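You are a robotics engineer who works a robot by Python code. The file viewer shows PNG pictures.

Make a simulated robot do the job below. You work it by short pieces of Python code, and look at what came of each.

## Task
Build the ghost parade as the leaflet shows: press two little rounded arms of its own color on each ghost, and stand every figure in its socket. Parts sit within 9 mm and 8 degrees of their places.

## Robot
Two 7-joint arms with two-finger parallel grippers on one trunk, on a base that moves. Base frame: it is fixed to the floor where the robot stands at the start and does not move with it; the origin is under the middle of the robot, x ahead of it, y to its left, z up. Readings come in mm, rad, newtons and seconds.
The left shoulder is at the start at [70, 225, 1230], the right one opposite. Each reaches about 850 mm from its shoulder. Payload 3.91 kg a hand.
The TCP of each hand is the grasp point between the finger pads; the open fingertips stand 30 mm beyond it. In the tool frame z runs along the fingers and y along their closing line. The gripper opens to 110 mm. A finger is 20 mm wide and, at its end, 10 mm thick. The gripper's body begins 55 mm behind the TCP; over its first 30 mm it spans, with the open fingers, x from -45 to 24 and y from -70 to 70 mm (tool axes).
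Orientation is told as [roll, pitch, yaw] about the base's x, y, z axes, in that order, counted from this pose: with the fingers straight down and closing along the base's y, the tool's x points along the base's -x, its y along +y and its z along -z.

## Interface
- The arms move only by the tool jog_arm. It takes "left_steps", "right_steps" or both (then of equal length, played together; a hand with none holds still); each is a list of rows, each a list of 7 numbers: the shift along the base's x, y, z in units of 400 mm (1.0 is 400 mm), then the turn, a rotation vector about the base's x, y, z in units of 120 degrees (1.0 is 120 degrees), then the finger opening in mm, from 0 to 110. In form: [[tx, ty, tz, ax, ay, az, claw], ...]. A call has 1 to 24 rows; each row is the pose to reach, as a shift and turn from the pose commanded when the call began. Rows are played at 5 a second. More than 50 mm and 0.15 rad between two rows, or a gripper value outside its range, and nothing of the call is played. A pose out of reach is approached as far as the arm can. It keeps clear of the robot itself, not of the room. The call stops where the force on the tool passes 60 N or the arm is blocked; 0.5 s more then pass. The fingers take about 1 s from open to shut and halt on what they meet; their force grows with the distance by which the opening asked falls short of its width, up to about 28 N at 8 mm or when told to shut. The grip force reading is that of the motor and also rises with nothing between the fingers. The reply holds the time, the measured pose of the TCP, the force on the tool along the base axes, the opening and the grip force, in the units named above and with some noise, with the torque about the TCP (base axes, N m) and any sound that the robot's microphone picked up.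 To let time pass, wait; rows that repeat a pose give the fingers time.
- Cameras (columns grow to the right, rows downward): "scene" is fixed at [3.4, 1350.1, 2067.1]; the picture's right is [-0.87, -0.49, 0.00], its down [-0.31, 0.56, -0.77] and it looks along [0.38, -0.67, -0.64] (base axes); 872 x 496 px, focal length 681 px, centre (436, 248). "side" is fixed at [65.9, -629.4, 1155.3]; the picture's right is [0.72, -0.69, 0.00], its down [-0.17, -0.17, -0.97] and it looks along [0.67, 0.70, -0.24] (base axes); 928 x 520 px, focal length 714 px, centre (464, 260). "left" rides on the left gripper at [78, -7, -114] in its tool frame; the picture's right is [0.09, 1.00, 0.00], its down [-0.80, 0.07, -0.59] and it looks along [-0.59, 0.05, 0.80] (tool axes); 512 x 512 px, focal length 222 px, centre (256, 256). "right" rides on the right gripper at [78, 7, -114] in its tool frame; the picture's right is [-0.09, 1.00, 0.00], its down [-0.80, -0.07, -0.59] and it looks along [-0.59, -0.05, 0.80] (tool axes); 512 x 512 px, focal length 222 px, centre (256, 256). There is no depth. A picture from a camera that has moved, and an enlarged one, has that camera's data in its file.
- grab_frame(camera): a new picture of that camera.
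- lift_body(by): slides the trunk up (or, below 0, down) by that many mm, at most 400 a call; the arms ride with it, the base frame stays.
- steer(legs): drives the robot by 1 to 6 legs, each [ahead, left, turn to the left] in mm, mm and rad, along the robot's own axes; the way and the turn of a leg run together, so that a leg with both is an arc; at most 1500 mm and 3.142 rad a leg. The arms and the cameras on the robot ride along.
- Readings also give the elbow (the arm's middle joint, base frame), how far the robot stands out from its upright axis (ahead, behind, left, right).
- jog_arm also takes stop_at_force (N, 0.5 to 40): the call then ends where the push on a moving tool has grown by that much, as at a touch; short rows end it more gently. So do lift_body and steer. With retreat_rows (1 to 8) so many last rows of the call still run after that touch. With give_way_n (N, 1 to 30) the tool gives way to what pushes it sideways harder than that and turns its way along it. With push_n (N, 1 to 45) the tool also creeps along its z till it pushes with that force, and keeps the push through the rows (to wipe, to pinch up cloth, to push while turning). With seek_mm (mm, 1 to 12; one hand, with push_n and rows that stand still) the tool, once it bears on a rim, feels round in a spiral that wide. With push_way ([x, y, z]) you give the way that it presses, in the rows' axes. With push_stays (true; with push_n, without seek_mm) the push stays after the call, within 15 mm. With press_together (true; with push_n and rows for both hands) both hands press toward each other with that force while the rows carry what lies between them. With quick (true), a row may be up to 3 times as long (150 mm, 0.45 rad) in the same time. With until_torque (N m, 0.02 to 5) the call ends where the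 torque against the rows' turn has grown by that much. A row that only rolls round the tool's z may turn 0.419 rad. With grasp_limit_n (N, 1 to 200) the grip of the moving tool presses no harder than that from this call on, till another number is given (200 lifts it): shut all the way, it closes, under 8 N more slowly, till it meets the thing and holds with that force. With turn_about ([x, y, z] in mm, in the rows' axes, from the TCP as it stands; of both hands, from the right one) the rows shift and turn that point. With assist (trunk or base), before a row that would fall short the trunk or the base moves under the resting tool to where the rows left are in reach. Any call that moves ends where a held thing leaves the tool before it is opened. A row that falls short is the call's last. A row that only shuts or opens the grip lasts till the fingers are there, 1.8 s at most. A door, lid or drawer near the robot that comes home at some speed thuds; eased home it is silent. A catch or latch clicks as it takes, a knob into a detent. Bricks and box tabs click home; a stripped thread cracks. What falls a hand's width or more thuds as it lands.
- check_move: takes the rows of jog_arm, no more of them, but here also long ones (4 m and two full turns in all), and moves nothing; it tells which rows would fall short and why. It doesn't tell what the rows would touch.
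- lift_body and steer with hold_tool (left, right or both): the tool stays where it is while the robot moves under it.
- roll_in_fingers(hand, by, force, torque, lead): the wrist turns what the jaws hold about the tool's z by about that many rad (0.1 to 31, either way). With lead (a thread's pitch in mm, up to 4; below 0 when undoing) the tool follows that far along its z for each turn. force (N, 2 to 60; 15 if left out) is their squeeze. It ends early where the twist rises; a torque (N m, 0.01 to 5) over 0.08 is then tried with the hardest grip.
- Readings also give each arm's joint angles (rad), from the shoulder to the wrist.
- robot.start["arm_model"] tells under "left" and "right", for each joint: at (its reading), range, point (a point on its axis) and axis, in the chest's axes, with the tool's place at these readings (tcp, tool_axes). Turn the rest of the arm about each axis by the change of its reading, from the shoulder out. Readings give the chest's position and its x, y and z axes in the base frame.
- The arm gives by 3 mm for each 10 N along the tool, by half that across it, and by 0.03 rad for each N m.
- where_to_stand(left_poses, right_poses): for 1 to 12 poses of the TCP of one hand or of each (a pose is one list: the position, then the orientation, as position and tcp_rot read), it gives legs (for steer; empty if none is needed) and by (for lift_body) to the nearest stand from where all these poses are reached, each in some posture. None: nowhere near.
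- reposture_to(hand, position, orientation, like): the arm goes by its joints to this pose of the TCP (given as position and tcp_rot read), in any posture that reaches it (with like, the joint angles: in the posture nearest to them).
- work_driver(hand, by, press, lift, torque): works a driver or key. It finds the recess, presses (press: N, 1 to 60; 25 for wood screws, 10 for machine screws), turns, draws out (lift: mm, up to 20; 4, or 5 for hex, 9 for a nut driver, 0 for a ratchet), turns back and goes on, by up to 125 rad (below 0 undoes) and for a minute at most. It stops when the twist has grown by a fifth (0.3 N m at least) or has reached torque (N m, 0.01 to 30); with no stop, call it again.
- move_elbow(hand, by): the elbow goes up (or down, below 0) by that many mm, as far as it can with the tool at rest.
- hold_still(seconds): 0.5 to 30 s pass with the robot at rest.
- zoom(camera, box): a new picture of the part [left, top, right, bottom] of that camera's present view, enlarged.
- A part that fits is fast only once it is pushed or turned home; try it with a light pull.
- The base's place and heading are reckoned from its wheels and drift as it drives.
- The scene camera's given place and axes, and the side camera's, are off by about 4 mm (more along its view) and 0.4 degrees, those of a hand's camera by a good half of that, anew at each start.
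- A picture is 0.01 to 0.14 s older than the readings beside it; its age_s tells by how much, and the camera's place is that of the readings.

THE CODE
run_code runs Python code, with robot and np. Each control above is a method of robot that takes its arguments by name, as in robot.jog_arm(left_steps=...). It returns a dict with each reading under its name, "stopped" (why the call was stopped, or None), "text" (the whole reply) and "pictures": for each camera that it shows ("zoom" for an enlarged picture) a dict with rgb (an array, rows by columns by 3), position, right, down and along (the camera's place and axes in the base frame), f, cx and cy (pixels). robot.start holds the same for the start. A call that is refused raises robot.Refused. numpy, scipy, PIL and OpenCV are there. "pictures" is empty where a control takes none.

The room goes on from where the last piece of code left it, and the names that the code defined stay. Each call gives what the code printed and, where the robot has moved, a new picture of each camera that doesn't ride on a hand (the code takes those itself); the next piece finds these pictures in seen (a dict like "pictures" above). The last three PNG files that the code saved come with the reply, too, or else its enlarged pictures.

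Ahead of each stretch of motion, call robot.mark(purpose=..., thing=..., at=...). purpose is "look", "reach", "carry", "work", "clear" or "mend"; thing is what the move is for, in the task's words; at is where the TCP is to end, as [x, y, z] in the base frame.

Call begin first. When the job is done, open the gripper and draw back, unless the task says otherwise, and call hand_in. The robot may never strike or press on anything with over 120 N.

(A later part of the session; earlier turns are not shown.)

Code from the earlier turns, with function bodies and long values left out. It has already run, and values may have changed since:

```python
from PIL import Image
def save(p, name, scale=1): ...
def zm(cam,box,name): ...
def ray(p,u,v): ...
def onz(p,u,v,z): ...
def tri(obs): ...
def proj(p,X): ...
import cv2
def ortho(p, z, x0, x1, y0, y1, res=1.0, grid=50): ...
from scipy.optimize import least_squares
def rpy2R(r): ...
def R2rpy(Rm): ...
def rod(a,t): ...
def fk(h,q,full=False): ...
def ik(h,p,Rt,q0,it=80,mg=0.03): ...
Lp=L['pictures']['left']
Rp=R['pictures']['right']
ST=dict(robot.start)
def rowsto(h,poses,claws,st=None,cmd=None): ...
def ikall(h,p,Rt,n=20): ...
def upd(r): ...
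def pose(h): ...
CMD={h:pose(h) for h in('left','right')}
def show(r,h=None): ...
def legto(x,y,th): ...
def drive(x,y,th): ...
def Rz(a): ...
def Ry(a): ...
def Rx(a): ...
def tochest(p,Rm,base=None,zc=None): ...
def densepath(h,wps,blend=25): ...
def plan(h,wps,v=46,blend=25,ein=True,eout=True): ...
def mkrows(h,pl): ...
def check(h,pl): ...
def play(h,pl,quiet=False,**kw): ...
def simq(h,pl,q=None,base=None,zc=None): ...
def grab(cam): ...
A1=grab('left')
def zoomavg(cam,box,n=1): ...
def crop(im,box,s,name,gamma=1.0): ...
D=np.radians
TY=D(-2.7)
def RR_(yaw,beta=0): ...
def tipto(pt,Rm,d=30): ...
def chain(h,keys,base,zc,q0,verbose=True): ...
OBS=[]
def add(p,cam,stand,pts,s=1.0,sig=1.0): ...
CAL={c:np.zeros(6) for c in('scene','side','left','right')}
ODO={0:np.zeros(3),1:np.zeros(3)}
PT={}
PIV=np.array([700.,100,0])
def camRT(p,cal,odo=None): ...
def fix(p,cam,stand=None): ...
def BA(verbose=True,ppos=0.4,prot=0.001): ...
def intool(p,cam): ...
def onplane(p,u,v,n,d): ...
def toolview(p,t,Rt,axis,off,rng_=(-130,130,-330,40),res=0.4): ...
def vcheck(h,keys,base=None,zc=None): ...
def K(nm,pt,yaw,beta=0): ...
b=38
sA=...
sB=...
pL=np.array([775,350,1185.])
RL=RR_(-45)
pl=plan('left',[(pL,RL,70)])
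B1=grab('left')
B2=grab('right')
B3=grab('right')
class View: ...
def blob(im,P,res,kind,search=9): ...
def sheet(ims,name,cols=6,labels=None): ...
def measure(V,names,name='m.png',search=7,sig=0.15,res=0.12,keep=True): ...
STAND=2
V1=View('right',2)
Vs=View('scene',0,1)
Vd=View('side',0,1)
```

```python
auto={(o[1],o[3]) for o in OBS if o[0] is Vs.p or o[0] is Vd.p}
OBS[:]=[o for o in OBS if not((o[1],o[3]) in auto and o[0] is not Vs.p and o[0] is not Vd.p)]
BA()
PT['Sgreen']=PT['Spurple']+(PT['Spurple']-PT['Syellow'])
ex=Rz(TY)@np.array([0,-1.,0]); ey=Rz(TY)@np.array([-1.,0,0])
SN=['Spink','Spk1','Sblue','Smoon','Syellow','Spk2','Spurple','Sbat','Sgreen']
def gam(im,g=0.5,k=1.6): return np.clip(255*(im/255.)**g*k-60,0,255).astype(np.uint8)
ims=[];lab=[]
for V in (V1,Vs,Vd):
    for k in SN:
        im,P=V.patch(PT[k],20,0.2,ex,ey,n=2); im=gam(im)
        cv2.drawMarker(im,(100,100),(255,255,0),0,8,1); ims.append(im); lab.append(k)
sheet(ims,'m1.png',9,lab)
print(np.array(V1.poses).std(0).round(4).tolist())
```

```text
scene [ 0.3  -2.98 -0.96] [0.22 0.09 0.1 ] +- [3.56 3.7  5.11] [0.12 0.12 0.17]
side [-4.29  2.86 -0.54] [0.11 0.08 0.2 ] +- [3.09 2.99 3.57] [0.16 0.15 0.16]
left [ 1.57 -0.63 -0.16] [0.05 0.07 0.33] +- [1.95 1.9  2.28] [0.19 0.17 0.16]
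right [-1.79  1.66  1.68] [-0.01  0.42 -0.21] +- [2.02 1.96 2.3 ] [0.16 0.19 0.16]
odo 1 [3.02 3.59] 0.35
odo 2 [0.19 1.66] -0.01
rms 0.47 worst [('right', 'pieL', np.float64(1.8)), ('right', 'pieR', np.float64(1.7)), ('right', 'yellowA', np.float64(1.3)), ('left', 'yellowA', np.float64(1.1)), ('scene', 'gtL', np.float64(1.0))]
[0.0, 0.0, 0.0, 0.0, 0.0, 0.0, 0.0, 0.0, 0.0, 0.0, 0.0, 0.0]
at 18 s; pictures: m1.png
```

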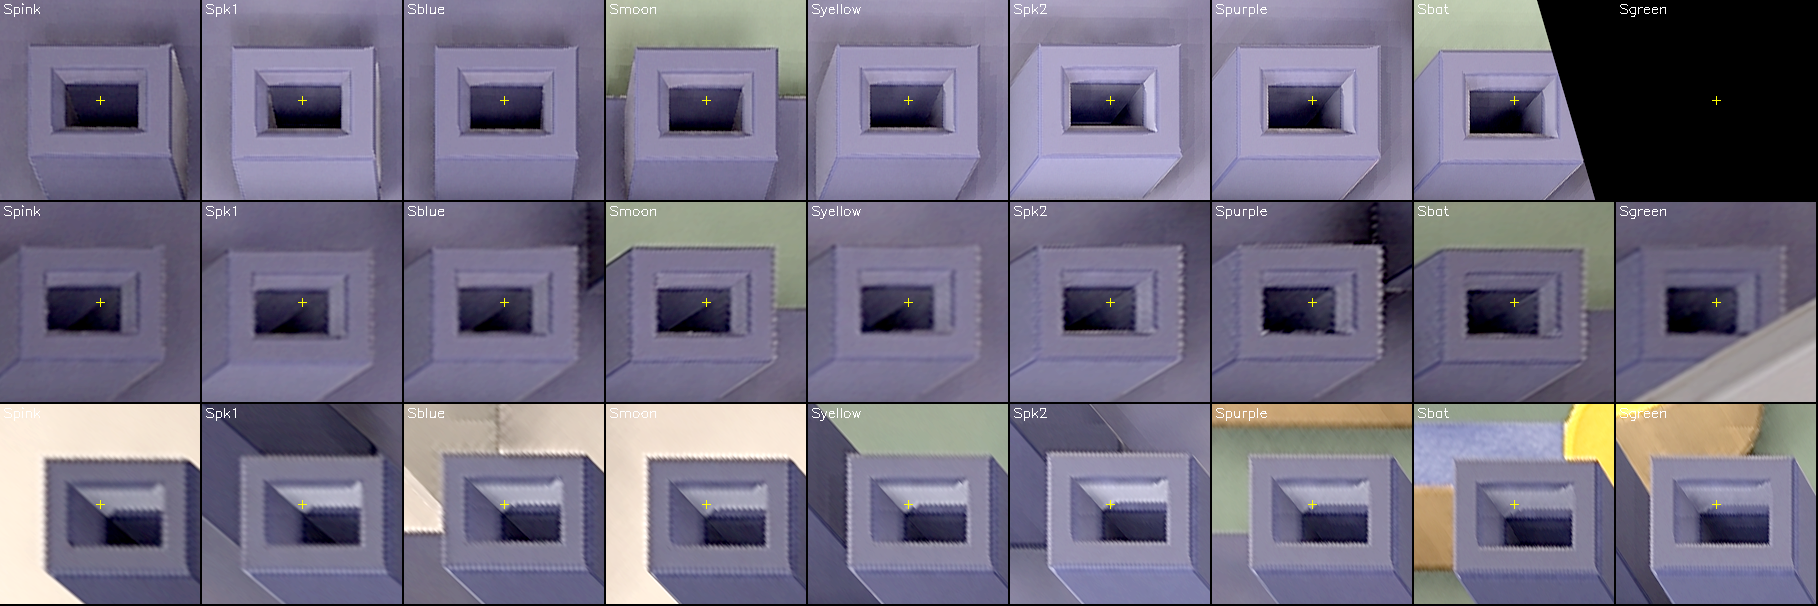

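```python
from scipy.ndimage import map_coordinates
def rectfit(im,P,res,rects=((28.5,22.3,1),(18.9,12.8,0.6)),search=4):
    f=np.log(cv2.GaussianBlur(im.astype(np.float32),(0,0),0.2/res).mean(2)+8)
    gx=np.minimum(np.abs(cv2.Sobel(f,-1,1,0)),0.35); gy=np.minimum(np.abs(cv2.Sobel(f,-1,0,1)),0.35)
    gx=cv2.GaussianBlur(gx,(0,0),0.2/res); gy=cv2.GaussianBlur(gy,(0,0),0.2/res)
    n=im.shape[0]; c=(n-1)/2; best=(-1,0,0)
    def score(dx,dy):
        s=0
        for w,h,wt in rects:
            t=np.linspace(-.45,.45,30)
            for sg in(-1,1):
                s+=wt*map_coordinates(gx,[c+dy+t*h/res,np.full(30,c+dx+sg*w/2/res)],order=1).mean()
                s+=wt*map_coordinates(gy,[np.full(30,c+dy+sg*h/2/res),c+dx+t*w/res],order=1).mean()
        return s
    g=np.arange(-search,search+.01,0.1)/res; dx=dy=0
    for it in range(2):
        dx=g[np.argmax([score(x,dy) for x in g])]; dy=g[np.argmax([score(dx,y) for y in g])]
    X=np.array([map_coordinates(P[...,i],[[c+dy],[c+dx]],order=1)[0] for i in range(3)])
    return X,dx,dy
def msock(V,names,sig=0.2,search=4,keep=True,res=0.16):
    ims=[];out={}
    for k in names:
        im,P=V.patch(PT[k],20,res,ex,ey,n=2); X,dx,dy=rectfit(im,P,res,search=search); im=gam(im); c=im.shape[0]/2
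        for a in(-1,1):
            for b in(-1,1): cv2.drawMarker(im,(int(c+dx+a*14.25/res),int(c+dy+b*11.15/res)),(255,0,0),0,8,1)
        ims.append(im); out[k]=X
        if keep: V.obs(k,X,sig)
    print(V.cam,{k:(v-PT[k])[:2].round(1).tolist() for k,v in out.items()})
    return ims,out
OBS[:]=[o for o in OBS if not o[3].startswith('S')]
ims=msock(V1,SN[:7])[0]+msock(Vs,SN[:8],0.12)[0]+msock(Vd,SN,0.12)[0]
sheet(ims,'m1.png',7)
BA()
for k in SN: print(k,PT[k])
i1,P1=V1.patch([925,-70,809],125,0.25,ex,ey,n=2)
i2,P2=Vs.patch([965,-90,809],125,0.25,ex,ey,n=2)
Image.fromarray(i1).save('m2.png'); Image.fromarray(i2).save('m3.png')
```

```text
right {'Spink': [-0.2, 0.1], 'Spk1': [-1.0, -0.2], 'Sblue': [-0.7, -0.3], 'Smoon': [-1.0, 0.2], 'Syellow': [-0.5, 0.2], 'Spk2': [-0.4, 0.4], 'Spurple': [-0.7, 0.6]}
scene {'Spink': [-0.3, 1.3], 'Spk1': [-1.2, 0.2], 'Sblue': [-0.5, -0.3], 'Smoon': [-0.7, 0.4], 'Syellow': [-0.2, -0.1], 'Spk2': [-0.5, -0.2], 'Spurple': [0.2, 0.2], 'Sbat': [-0.4, -0.2]}
side {'Spink': [-3.1, -2.9], 'Spk1': [-1.9, -1.9], 'Sblue': [-1.3, -1.7], 'Smoon': [-2.1, -2.2], 'Syellow': [-1.4, -1.9], 'Spk2': [-1.1, -1.7], 'Spurple': [-1.3, -1.4], 'Sbat': [-2.4, -1.9], 'Sgreen': [-1.5, -0.8]}
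scene [-0.62 -3.79 -0.89] [0.19 0.13 0.03] +- [3.46 3.68 5.01] [0.12 0.11 0.15]
side [-3.14  3.2  -0.68] [0.1  0.01 0.23] +- [2.81 2.91 3.2 ] [0.15 0.14 0.14]
left [ 1.46 -0.9  -0.29] [0.08 0.07 0.31] +- [1.92 1.9  2.22] [0.2  0.17 0.16]
right [-1.42  1.43  1.22] [-0.01  0.33 -0.27] +- [1.94 1.9  2.23] [0.16 0.17 0.15]
odo 1 [2.47 3.39] 0.38
odo 2 [-0.4   2.12] 0.03
rms 0.53 worst [('right', 'pieL', np.float64(2.0)), ('right', 'pieR', np.float64(1.9)), ('right', 'yellowA', np.float64(1.3)), ('right', 'Spink', np.float64(1.2)), ('left', 'yellowA', np.float64(1.1))]
Spink [823.9  180.72 840.2 ]
Spk1 [775.87 131.67 840.13]
Sblue [819.43  78.7  839.95]
Smoon [844.91  26.55 839.82]
Syellow [814.45 -23.06 839.76]
Spk2 [766.3  -71.84 839.58]
Spurple [ 809.69 -125.    839.58]
Sbat [ 835.33 -176.92  839.29]
Sgreen [ 804.86 -226.33  840.44]
at 18 s; pictures: m1.png, m2.png, m3.png
```

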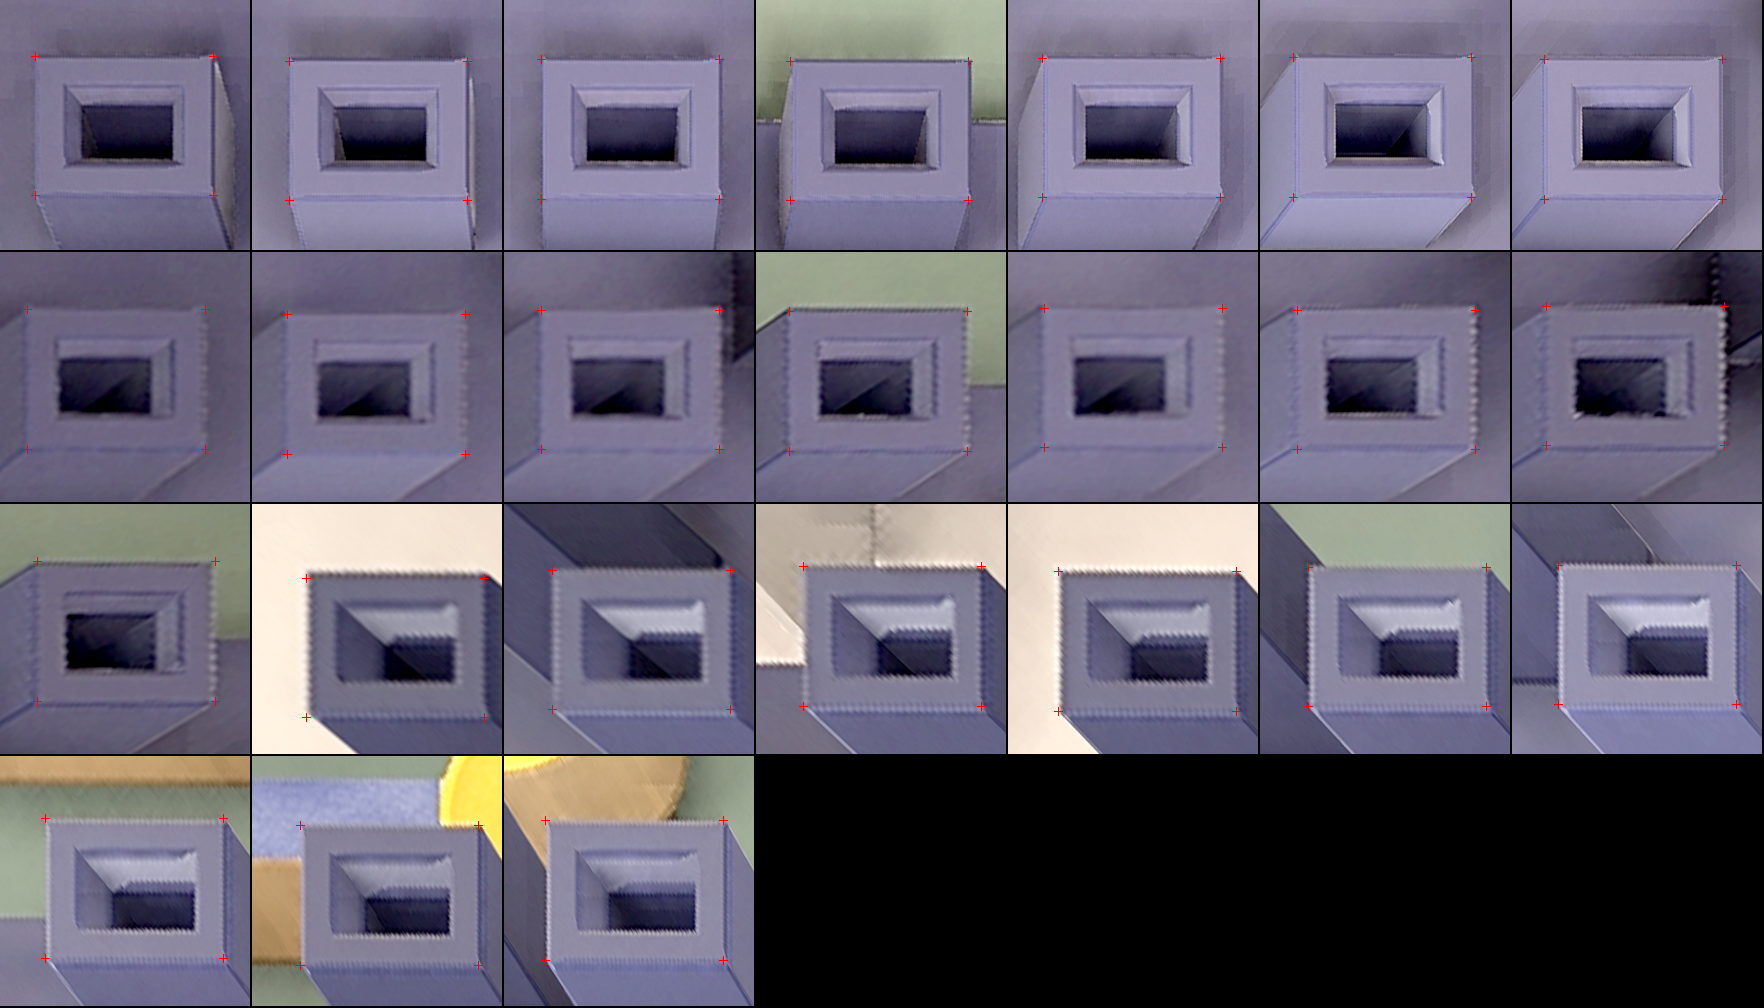

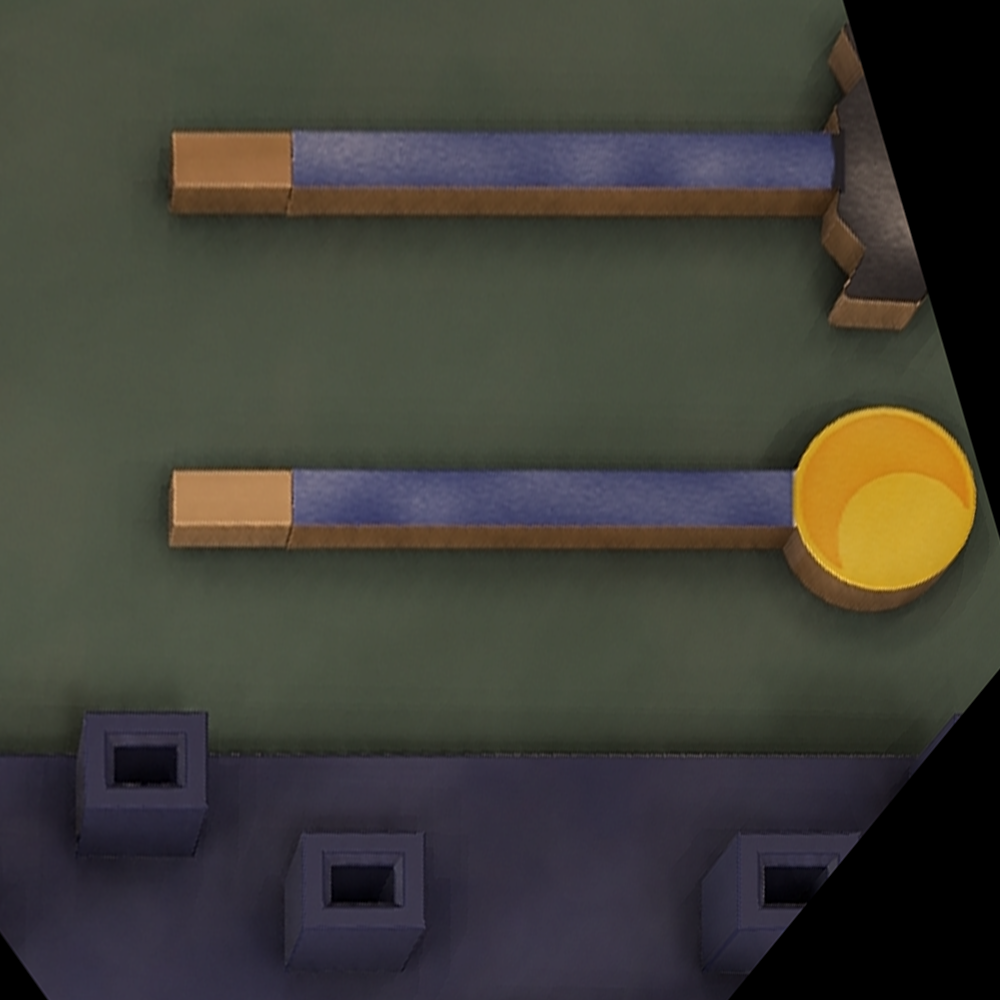

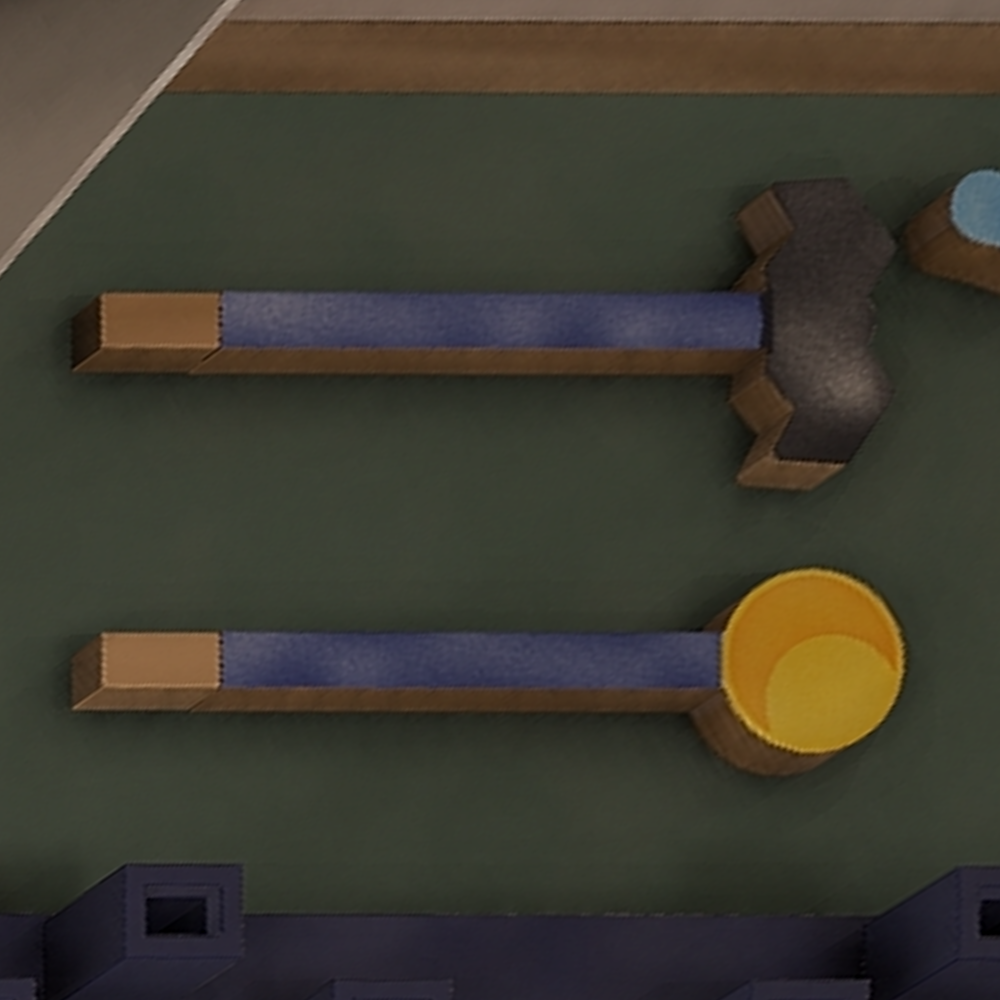

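```python
def at(P,u,v): return np.array([map_coordinates(P[...,i],[[v-.5],[u-.5]],order=1)[0] for i in range(3)])
for V,P,d in ((V1,P1,dict(mTip=(172.5,498),aTip=(173,159),mB=(292,498),aB=(292,159))),(Vs,P2,dict(mTip=(102.5,660),aTip=(102,320),mB=(221,660),aB=(220.5,320)))):
    for k,(u,v) in d.items(): V.obs(k,at(P,u,v),0.15)
BA(False)
print({k:PT[k] for k in('mTip','aTip','mB','aB')})
def w2r(X,Rm=None):
    o=ODO[STAND]; Z=Rz(o[2]); p=Z.T@(np.array(X,float)-PIV-np.r_[o[:2],0])+PIV
    return p if Rm is None else (p,Z.T@Rm)
def r2w(p,Rm=None):
    o=ODO[STAND]; Z=Rz(o[2]); X=Z@(np.array(p,float)-PIV)+PIV+np.r_[o[:2],0]
    return X if Rm is None else (X,Z@Rm)
def go(h,wps,purpose=None,thing=None,chk=True,dry=False,v=46,blend=25,ein=True,eout=True,**kw):
    w=[(*w2r(x[0],x[1]),*x[2:]) for x in wps]
    pl=plan(h,w,v,blend,ein,eout)
    if chk or dry:
        c=check(h,pl)
        if dry: print(len(pl),c); return pl
        if 'every row' not in str(c): raise RuntimeError('not in reach: '+str(c))
    if purpose: robot.mark(purpose=purpose,thing=thing,at=[round(float(x),1) for x in w[-1][0]])
    return play(h,pl,**kw)
UP=np.array([0,0,1.]); TYD=np.degrees(TY)
def stickgrasp(tip,zmat,b=38,s=95):
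    Rg=RR_(90+TYD,-b); t=np.r_[tip[:2],zmat+10*np.sin(D(b))]+ex*s
    return t-30*Rg[:,2],Rg
pg,Rg=stickgrasp(PT['mTip'],801)
print(pg,Rg[:,2])
r=go('right',[(pg+[0,-5,50],Rg,32)],'reach','moon')
V2=View('right',2); save(V2.p,'a.png',2)
```

```text
{'mTip': array([929.6 ,  11.38, 808.75]), 'aTip': array([1014.79,    7.19,  808.34]), 'mB': array([928.45, -18.56, 808.43]), 'aB': array([1013.57,  -22.63,  808.16])}
[ 924.26 -101.97  830.8 ] [ 0.03  0.61 -0.79]
t=22.4 stopped=None
 right: p=[925.6, -110.5, 879.9] rot=[0.0, -0.665, 1.52] F=[-0.5, 0.3, -0.9] M=[-0.04, 0.0, 0.03] open=31.7 grip=0.1
   q=[1.426, 1.501, -2.243, 1.323, -0.182, 0.557, 1.082] elbow=[708.0, -359.7, 1290.1]
  EXTRA: ["right joints allow a turn about the tool's z of: [1.92, -4.014]"]
at 22 s; pictures: scene, side, a.png
```

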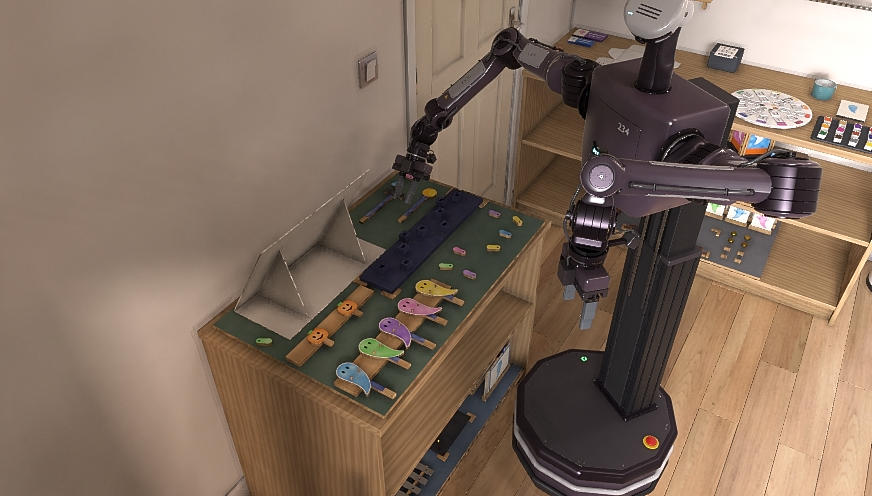

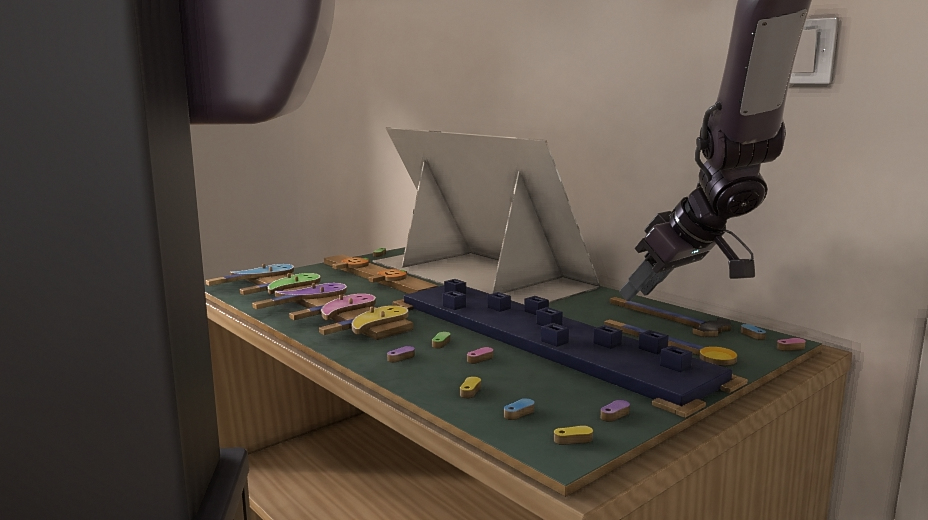

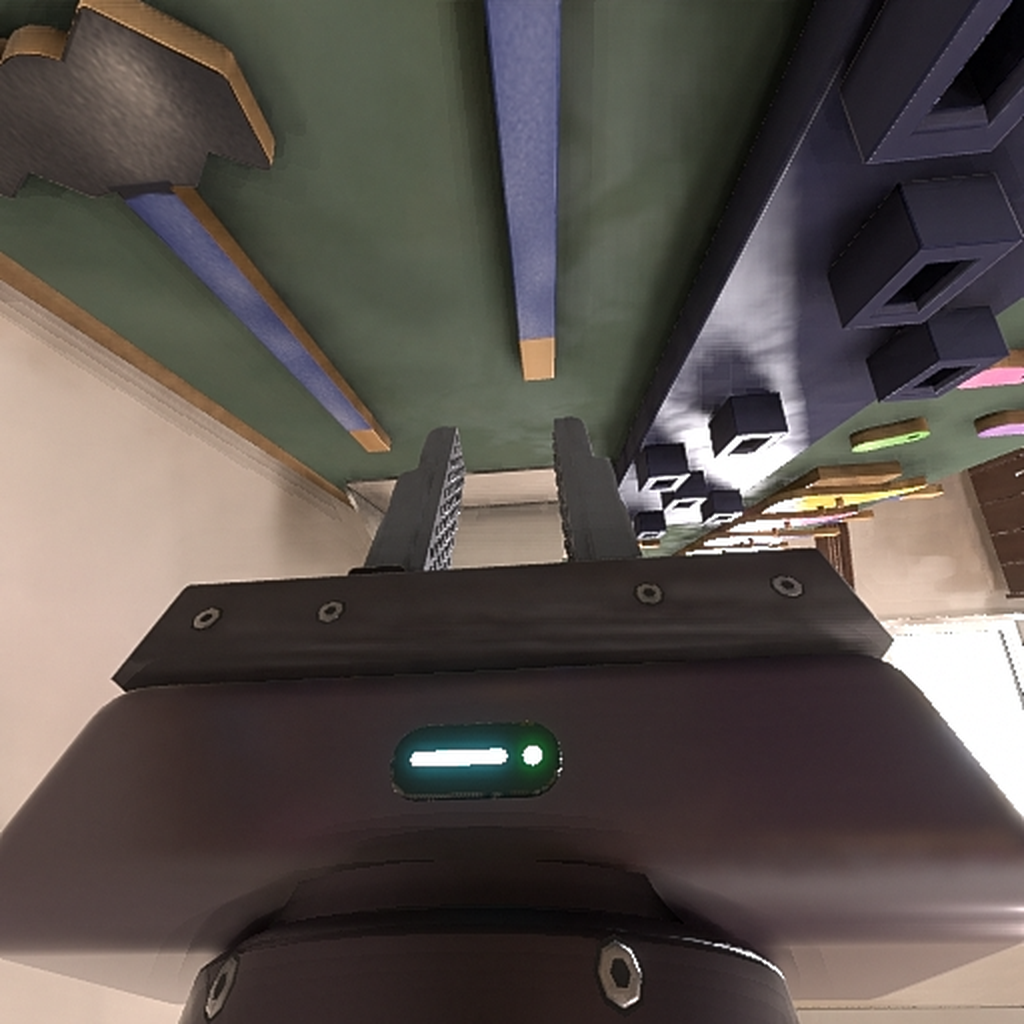

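```python
print(r['text'])
Vs=View('scene',0,1); Vd=View('side',0,1)
i1,P1=V2.patch([965,-80,808.5],110,0.22,ex,ey,t={k:V2.p[k] for k in('rgb','f','cx','cy')})
i2,P2=Vs.patch([965,-140,808.5],150,0.3,ex,ey,n=2)
Image.fromarray(i1).save('m2.png'); Image.fromarray(i2).save('m3.png')
measure(Vs,['yeL','yeR','pieL','pieR','pueL','pueR','geL','geR','beL','beR','pinkA','purpleA','greenA','yellowA','blueA','yellowB','purpleB'],'m1.png',3,keep=False);
```

```text
clock: 22.4
left_position: [223.3, 417.4, 1186.5]
left_tcp_rot: [-0.002, 0.0, 0.732]
left_contact_force: [-0.1, -0.3, -0.1]
left_moment: [0.02, 0.01, 0.02]
left_opening: 70.0
left_grip_force: 0.1
left_joint angles: [2.655, 0.995, -2.464, 1.941, -1.475, 0.506, 2.107]
left_elbow: [-45.7, 295.2, 1455.5]
right_position: [925.6, -110.5, 879.9]
right_tcp_rot: [0.0, -0.665, 1.52]
right_contact_force: [-0.5, 0.3, -0.9]
right_moment: [-0.04, 0.0, 0.03]
right_opening: 31.7
right_grip_force: 0.1
right_joint angles: [1.426, 1.501, -2.243, 1.323, -0.182, 0.557, 1.082]
right_elbow: [708.0, -359.7, 1290.1]
right joints allow a turn about the tool's z of: [1.92, -4.014]
trunk travel left (down, up): [-806.0, 134.0]
robot x, y, heading: [228.2, -121.6, 0.919]
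stands out: [479.0, 265.0, 549.0, 661.0]
chest position: [230.0, -122.2, 1308.1]
chest axes: [[0.6085, 0.7935, -0.0029], [-0.7935, 0.6085, 0.0009], [0.0025, 0.0017, 1.0]]
scene {'yeL': [-0.0, 0.1], 'yeR': [0.0, 0.0], 'pieL': [-0.1, 0.0], 'pieR': [-0.1, 0.1], 'pueL': [-0.0, 0.1], 'pueR': [0.0, 0.1], 'geL': [-0.1, -0.1], 'geR': [-0.0, -0.0], 'beL': [-0.0, 0.0], 'beR': [-0.1, 0.0], 'pinkA': [0.1, 0.2], 'purpleA': [-0.0, 0.1], 'greenA': [0.0, -0.0], 'yellowA': [-0.0, 0.2], 'blueA': [-0.1, -0.2], 'yellowB': [-0.0, 0.0], 'purpleB': [0.0, 0.1]}
at 22 s; pictures: m2.png, m3.png, m1.png
```

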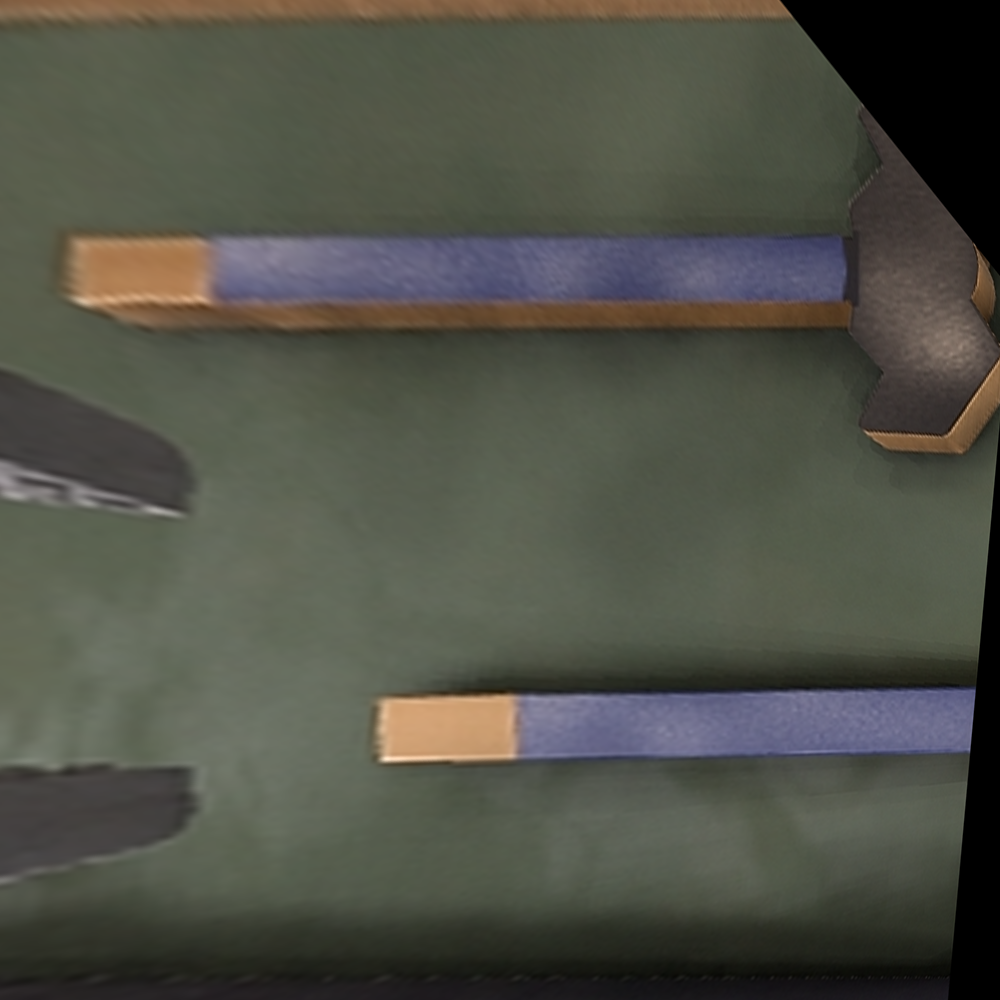

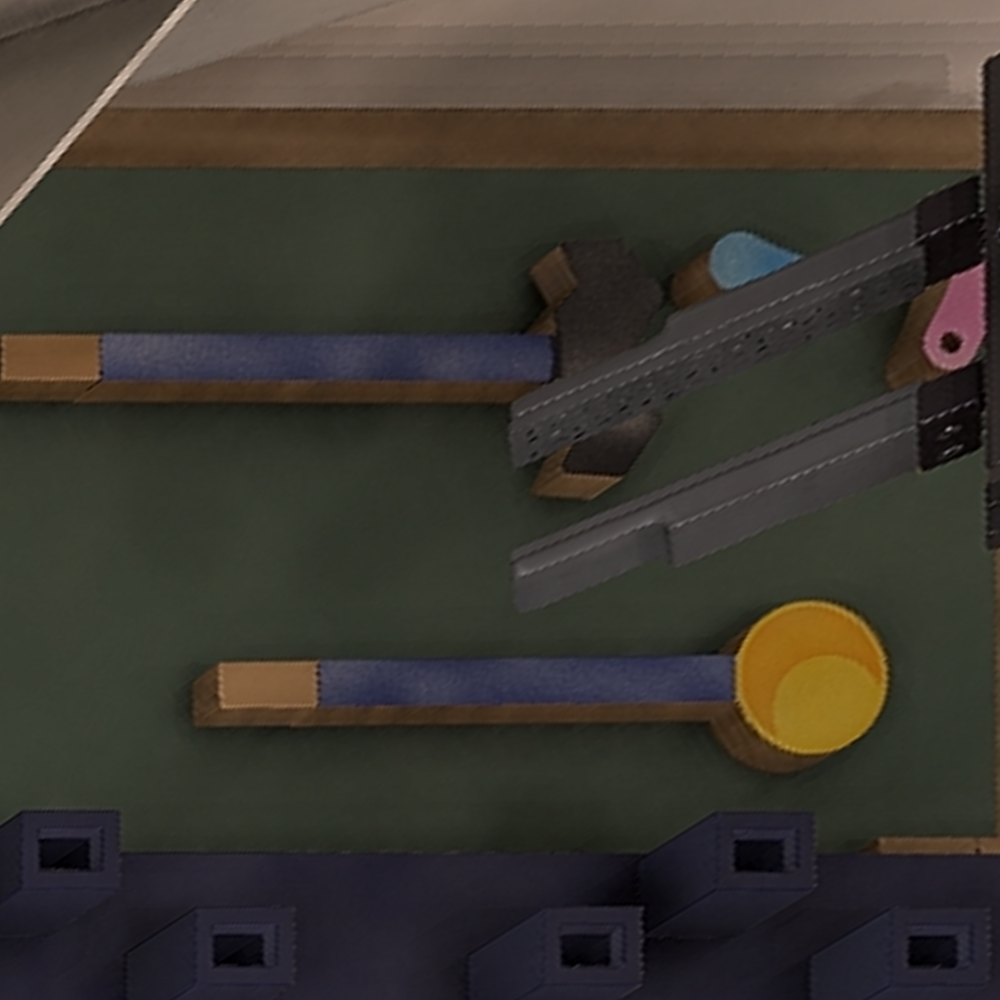

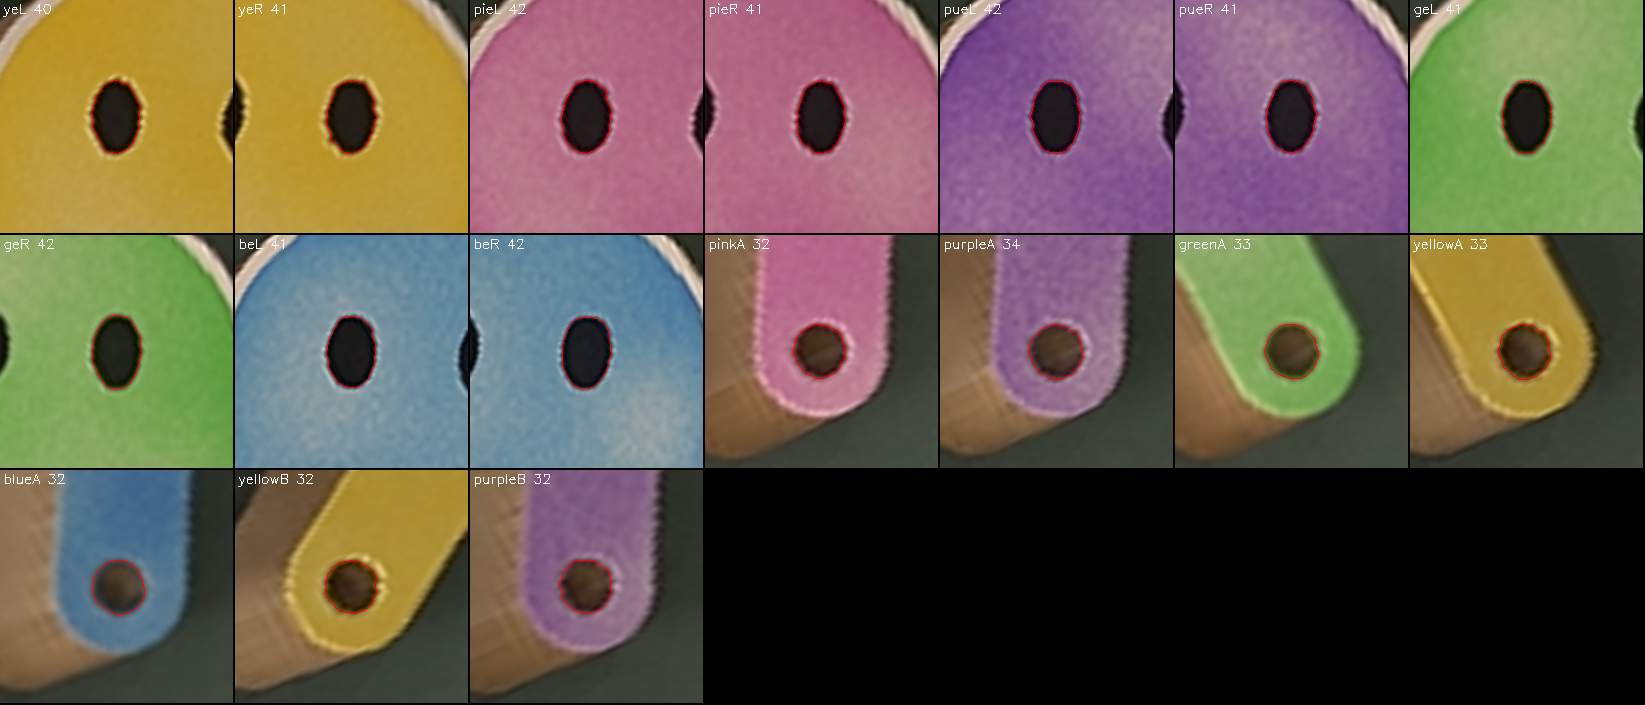

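```python
PT['m2Tip']=at(P2,219,685.5); PT['m2B']=at(P2,318,684.5)
Vs.obs('m2Tip',PT['m2Tip']); Vs.obs('m2B',PT['m2B'])
ims=[];PP={}
for k in('m2Tip','aTip'):
    for V in(V2,Vs,Vd):
        im,P=V.patch(PT[k]+ex*15,25,0.125,ex,ey,n=2); PP[k,V.cam]=P
        for q in(80,320): cv2.drawMarker(im,(q,200),(255,255,0),0,8,1)
        ims.append(im)
sheet(ims,'m2.png',3)
ims,o=msock(V2,['Spurple','Spk2','Syellow','Smoon','Sblue'],keep=False)
sheet(ims,'m1.png',7)
```

```text
right {'Spurple': [-0.3, 0.3], 'Spk2': [-1.7, 1.6], 'Syellow': [0.1, 2.8], 'Smoon': [0.5, 4.0], 'Sblue': [-0.2, 4.0]}
at 22 s; pictures: m2.png, m1.png
```

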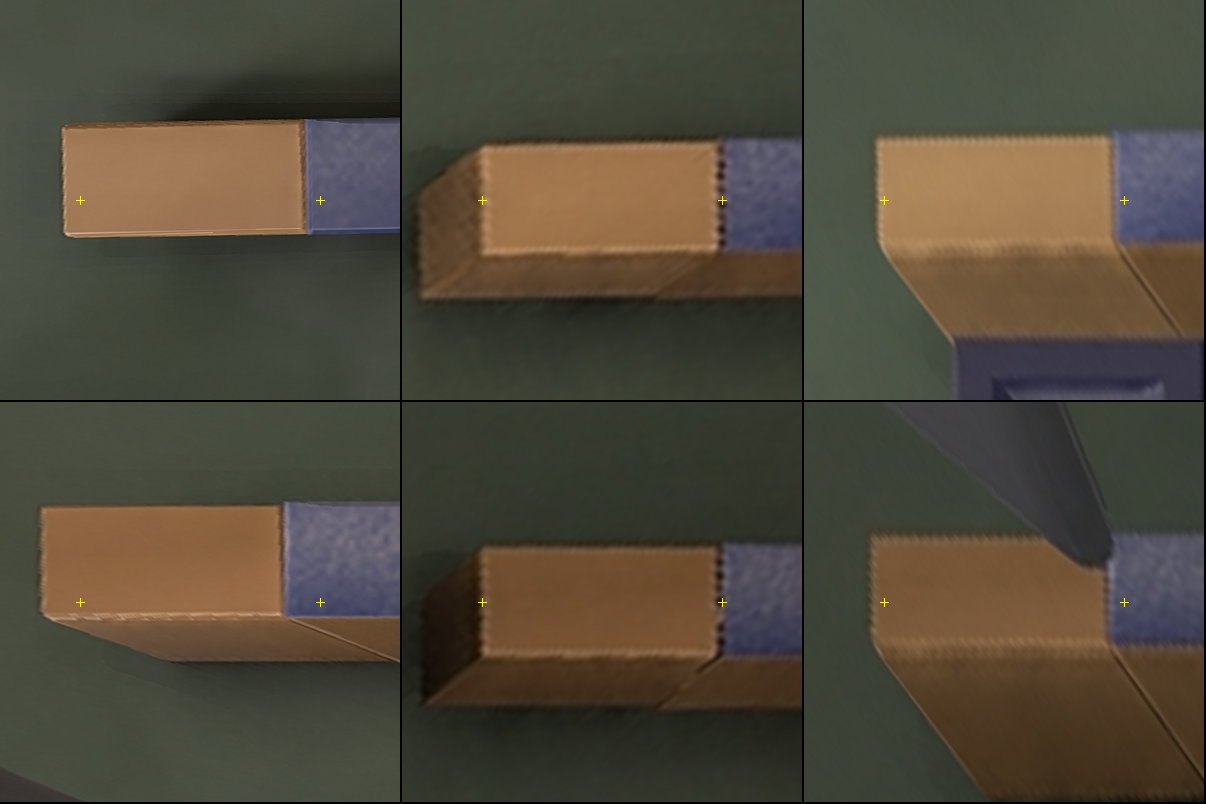

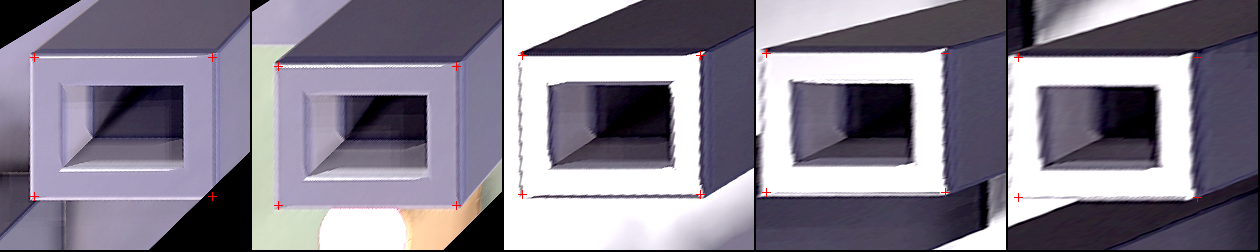

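```python
for (k,V),(a,b) in {('m2',V2):((63,181),(305,177)),('m2',Vs):((80,199),(317,196)),('m2',Vd):((73,192),(310,188)),('a',V2):((41,160),(284,158)),('a',Vs):((80,200),(317,199)),('a',Vd):((68,192),(305,190))}.items():
    P=PP[k+'Tip',V.cam]; V.obs(k+'Tip',at(P,*a),0.15); V.obs(k+'B',at(P,*b),0.15)
for k,(u,v) in dict(Spurple=(124,126.5),Spk2=(118.5,137),Syellow=(108,125),Smoon=(101,122),Sblue=(99,127)).items():
    V2.obs(k,PT[k]+ex*(u-125)*.16+ey*(v-125)*.16,0.25)
BA()
print({k:PT[k] for k in('m2Tip','m2B','aTip','aB','Smoon','Sbat')})
zf=zoomavg('right',[205,195,315,305],2); save(zf,'m1.png',2)
```

```text
scene [ 1.9   0.82 -4.6 ] [0.39 0.06 0.25] +- [3.22 3.03 4.5 ] [0.09 0.1  0.11]
side [-3.64  4.01 -5.94] [0.18 0.18 0.05] +- [2.23 2.21 2.55] [0.09 0.11 0.09]
left [ 0.26 -0.27 -1.  ] [ 0.01 -0.01  0.35] +- [1.74 1.73 1.79] [0.18 0.16 0.15]
right [-1.67  0.36  0.06] [-0.25 -0.   -0.35] +- [1.67 1.46 1.72] [0.11 0.11 0.1 ]
odo 1 [ 5.48 -0.34] 0.3
odo 2 [-2.81  2.01] 0.09
rms 0.58 worst [('right', 'pieL', np.float64(2.7)), ('right', 'pieR', np.float64(2.6)), ('right', 'Spk2', np.float64(1.9)), ('right', 'yeL', np.float64(1.6)), ('right', 'yellowA', np.float64(1.4))]
{'m2Tip': array([914.91, -56.45, 810.84]), 'm2B': array([913.88, -86.15, 810.91]), 'aTip': array([1016.55,    4.11,  811.22]), 'aB': array([1015.18,  -25.66,  811.28]), 'Smoon': array([846.58,  23.55, 840.96]), 'Sbat': array([ 836.6 , -180.67,  840.68])}
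at 22 s; pictures: m1.png
```

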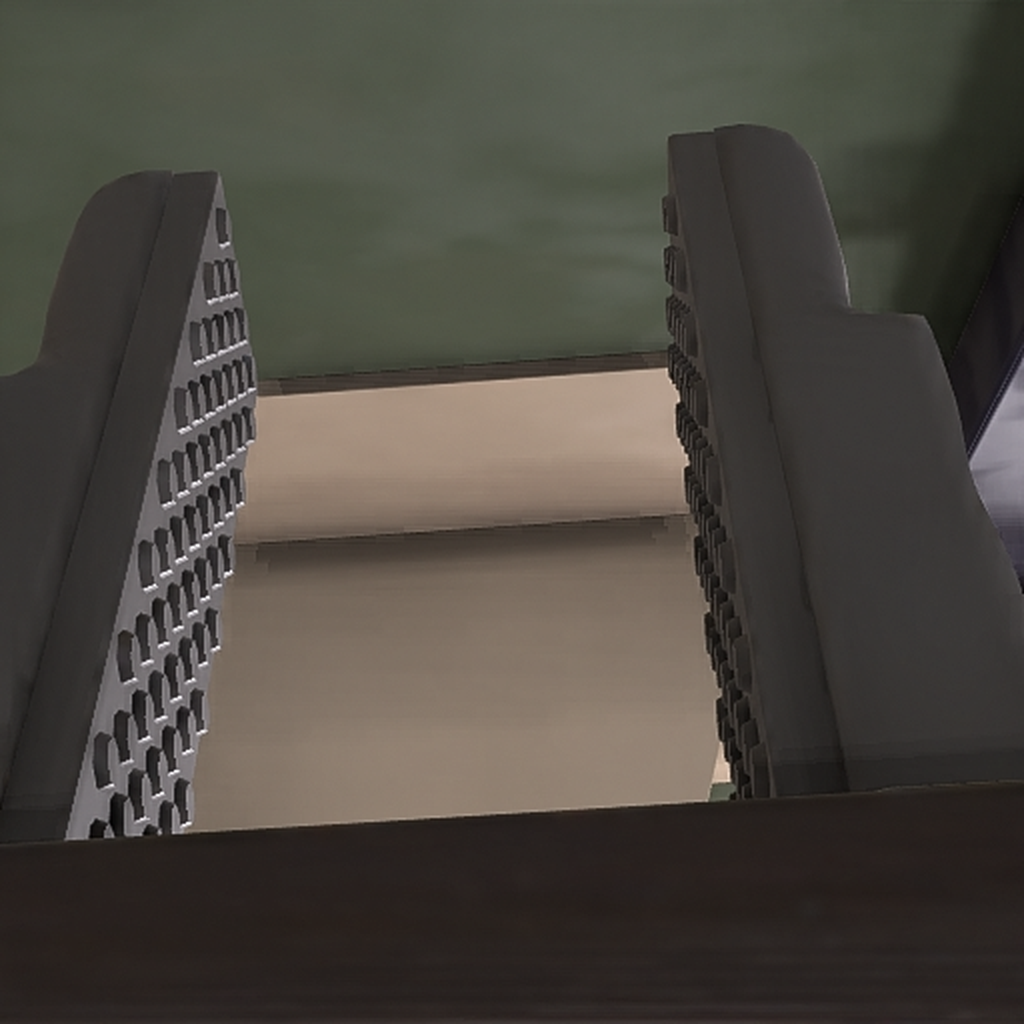

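```python
SYM=[]  # (cam, pic at tcp, (u1,v1),(u2,v2), z guess): mirror pair about tool y=0
def zgroup(n):
    if n[0]=='S': return 'S'
    if n[-2:] in('eL','eR') and n[0]!='k': return 'E'
    if n[-1] in'AB' and len(n)>4: return 'H'
    if n in('mTip','aTip','mB','aB','m2Tip','m2B'): return 'T'
def BA(verbose=True,ppos=0.35,prot=0.001):
    names=sorted({o[3] for o in OBS}); names=[n for n in names if len({id(o[0]) for o in OBS if o[3]==n})>1]
    obs=[o for o in OBS if o[3] in names]
    for n in names:
        if n not in PT: PT[n]=tri([(fix(o[0],o[1],o[2]),o[4],o[5]) for o in obs if o[3]==n])[0]
    cams=list(CAL); sts=[s for s in ODO if s!=0]
    pics={}
    for o in obs: pics.setdefault(id(o[0]),(o[0],o[1],o[2],[]))[3].append(o)
    hp=[k for k in pics if pics[k][1] in('left','right')]
    x0=np.r_[np.concatenate([CAL[c] for c in cams]),np.concatenate([ODO[s] for s in sts]),np.concatenate([DP.get(k,np.zeros(6)) for k in hp]),np.concatenate([PT[n] for n in names])]
    a=6*len(cams); b=a+3*len(sts); c_=b+6*len(hp); ni={n:i for i,n in enumerate(names)}
    pri=np.r_[[4,4,6,.007,.007,.007]*2,[2.3,2.3,3.5,.004,.004,.004]*2,[15,15,.02]*len(sts),np.tile([ppos]*3+[prot]*3,len(hp))]
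    pk={k:(np.array([ni[o[3]] for o in v[3]]),np.array([[o[4],o[5]] for o in v[3]]),np.array([o[6] for o in v[3]])) for k,v in pics.items()}
    G={}
    for n in names:
        if zgroup(n): G.setdefault(zgroup(n),[]).append(ni[n])
    base={k:camRT(v[0],np.zeros(6)) for k,v in pics.items()}
    def res(x):
        P=x[c_:].reshape(-1,3); out=[]
        for k,(p,cam,st,_) in pics.items():
            cal=x[6*cams.index(cam):6*cams.index(cam)+6]; c,Rc=base[k]
            if cam in('left','right'): cal=cal+x[b+6*hp.index(k):b+6*hp.index(k)+6]
            c=c+Rc@cal[:3]; th=np.linalg.norm(cal[3:])+1e-12; Rc=Rc@rod(cal[3:]/th,th)
            if cam in('left','right') and st!=0:
                odo=x[a+3*sts.index(st):a+3*sts.index(st)+3]; Z=rod([0,0,1],odo[2]); c=Z@(c-PIV)+PIV+np.r_[odo[:2],0]; Rc=Z@Rc
            ii,uv,sg=pk[k]; d=(P[ii]-c)@Rc
            out.append(((d[:,:2]/d[:,2:]*p['f']+[p['cx'],p['cy']]-uv)/sg[:,None]).ravel())
        for g,ii in G.items(): out.append((P[ii,2]-P[ii,2].mean())/0.12)
        for cam,p,u1,u2,z,sg in SYM:
            cal=x[6*cams.index(cam):6*cams.index(cam)+6]; c,Rc=TOOLC[cam]; th=np.linalg.norm(cal[3:])+1e-12
            c=c+Rc@cal[:3]; Rc=Rc@rod(cal[3:]/th,th); X=[]
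            for u,v in(u1,u2):
                d=Rc@np.array([(u-p['cx'])/p['f'],(v-p['cy'])/p['f'],1]); X.append(c+d*(z-c[2])/d[2])
            out.append(np.array([(X[0][1]+X[1][1])/2/sg,(X[0][0]-X[1][0])/sg]))
        return np.r_[np.concatenate(out),x[:c_]/pri]
    r=least_squares(res,x0,x_scale=np.r_[pri,np.ones(3*len(names))],loss='soft_l1',f_scale=2,max_nfev=12)
    x=r.x
    for i,c in enumerate(cams): CAL[c]=x[6*i:6*i+6]
    for i,s in enumerate(sts): ODO[s]=x[a+3*i:a+3*i+3]
    for i,k in enumerate(hp): DP[k]=x[b+6*i:b+6*i+6]
    for n in names: PT[n]=x[c_+3*ni[n]:c_+3*ni[n]+3]
    sd_=np.sqrt(np.diag(np.linalg.inv(r.jac.T@r.jac)))
    if verbose:
        for i,c in enumerate(cams): print(c,CAL[c][:3],np.degrees(CAL[c][3:]),'+-',sd_[6*i:6*i+3],np.degrees(sd_[6*i+3:6*i+6]))
        for s in sts: print('odo',s,ODO[s][:2],np.degrees(ODO[s][2]).round(2))
        oo=[o for v in pics.values() for o in v[3]]; e=np.linalg.norm(r.fun[:2*len(oo)].reshape(-1,2),axis=1)
        print('rms',np.sqrt((e**2).mean()).round(2),'worst',[(oo[i][1],oo[i][3],float(e[i].round(1))) for i in np.argsort(-e)[:5]])
        print('z',{g:float(x[c_:].reshape(-1,3)[ii,2].mean().round(2)) for g,ii in G.items()})
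        for k in hp[-4:]: print('  view',pics[k][1],DP[k][:3],np.degrees(DP[k][3:]))
DP={}
def nomtool(p):
    c,Rc=camRT(p,np.zeros(6)); t,Rt=p['tcp']; return Rt.T@(c-t),Rt.T@Rc
for cam,ps in(('right',[Rp,B2,B3,V2.p]),('left',[Lp,A1,B1])):
    for p in ps: c,Rc=nomtool(p); print(cam,c,Rc.T.round(4).ravel().tolist())
```

```text
right [  77.51    6.37 -114.04] [-0.088, 0.9961, 0.0005, -0.8016, -0.0705, -0.5936, -0.5913, -0.0527, 0.8047]
right [  79.38    6.1  -113.65] [-0.0879, 0.9961, 0.0011, -0.802, -0.0702, -0.5931, -0.5908, -0.053, 0.8051]
right [  77.33    8.87 -113.38] [-0.089, 0.996, 0.001, -0.8009, -0.071, -0.5946, -0.5922, -0.0537, 0.804]
right [  76.27    6.47 -114.7 ] [-0.0876, 0.9962, -0.0003, -0.8008, -0.0706, -0.5948, -0.5925, -0.0519, 0.8039]
left [  78.83   -8.88 -112.56] [0.0908, 0.9959, 0.0007, -0.7985, 0.0732, -0.5975, -0.5951, 0.0537, 0.8019]
left [  77.04   -7.78 -113.12] [0.0874, 0.9962, 0.0017, -0.8006, 0.0712, -0.595, -0.5928, 0.0506, 0.8038]
left [  76.68   -7.59 -115.11] [0.089, 0.996, -0.0026, -0.8024, 0.0701, -0.5926, -0.5901, 0.0549, 0.8055]
at 22 s; pictures: none, as the robot has not moved
```

```python
for i in range(2):
    r=upd(robot.hold_still(seconds=0.5))
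    p=robot.grab_frame(camera='right')['pictures']['right']; p2=robot.grab_frame(camera='left')['pictures']['left']
    print(r['right_position'],r['right_tcp_rot'],p['position'],list(p['along']),'|',r['left_position'],p2['position'],r['chest position'])
print(V2.p['position'],V2.p['along'].tolist(),CMD['right'][0])
```

```text
[925.7, -110.3, 879.9] [0.0, -0.665, 1.52] [ 912.6 -240.6  923.1] [np.float64(0.1004), np.float64(0.9585), np.float64(-0.2668)] | [223.4, 417.5, 1186.4] [ 169.8  360.6 1299.2] [230.1, -122.1, 1308.1]
[925.6, -110.3, 879.9] [0.0, -0.665, 1.52] [ 912.6 -240.5  923. ] [np.float64(0.1002), np.float64(0.9585), np.float64(-0.2668)] | [223.4, 417.5, 1186.4] [ 169.8  360.6 1299.2] [230.1, -122.1, 1308.1]
[ 912.5 -240.8  923.1] [0.1007, 0.9583999999999998, -0.2669] [ 924.89 -109.18  880.8 ]
at 23 s; pictures: scene, side
```

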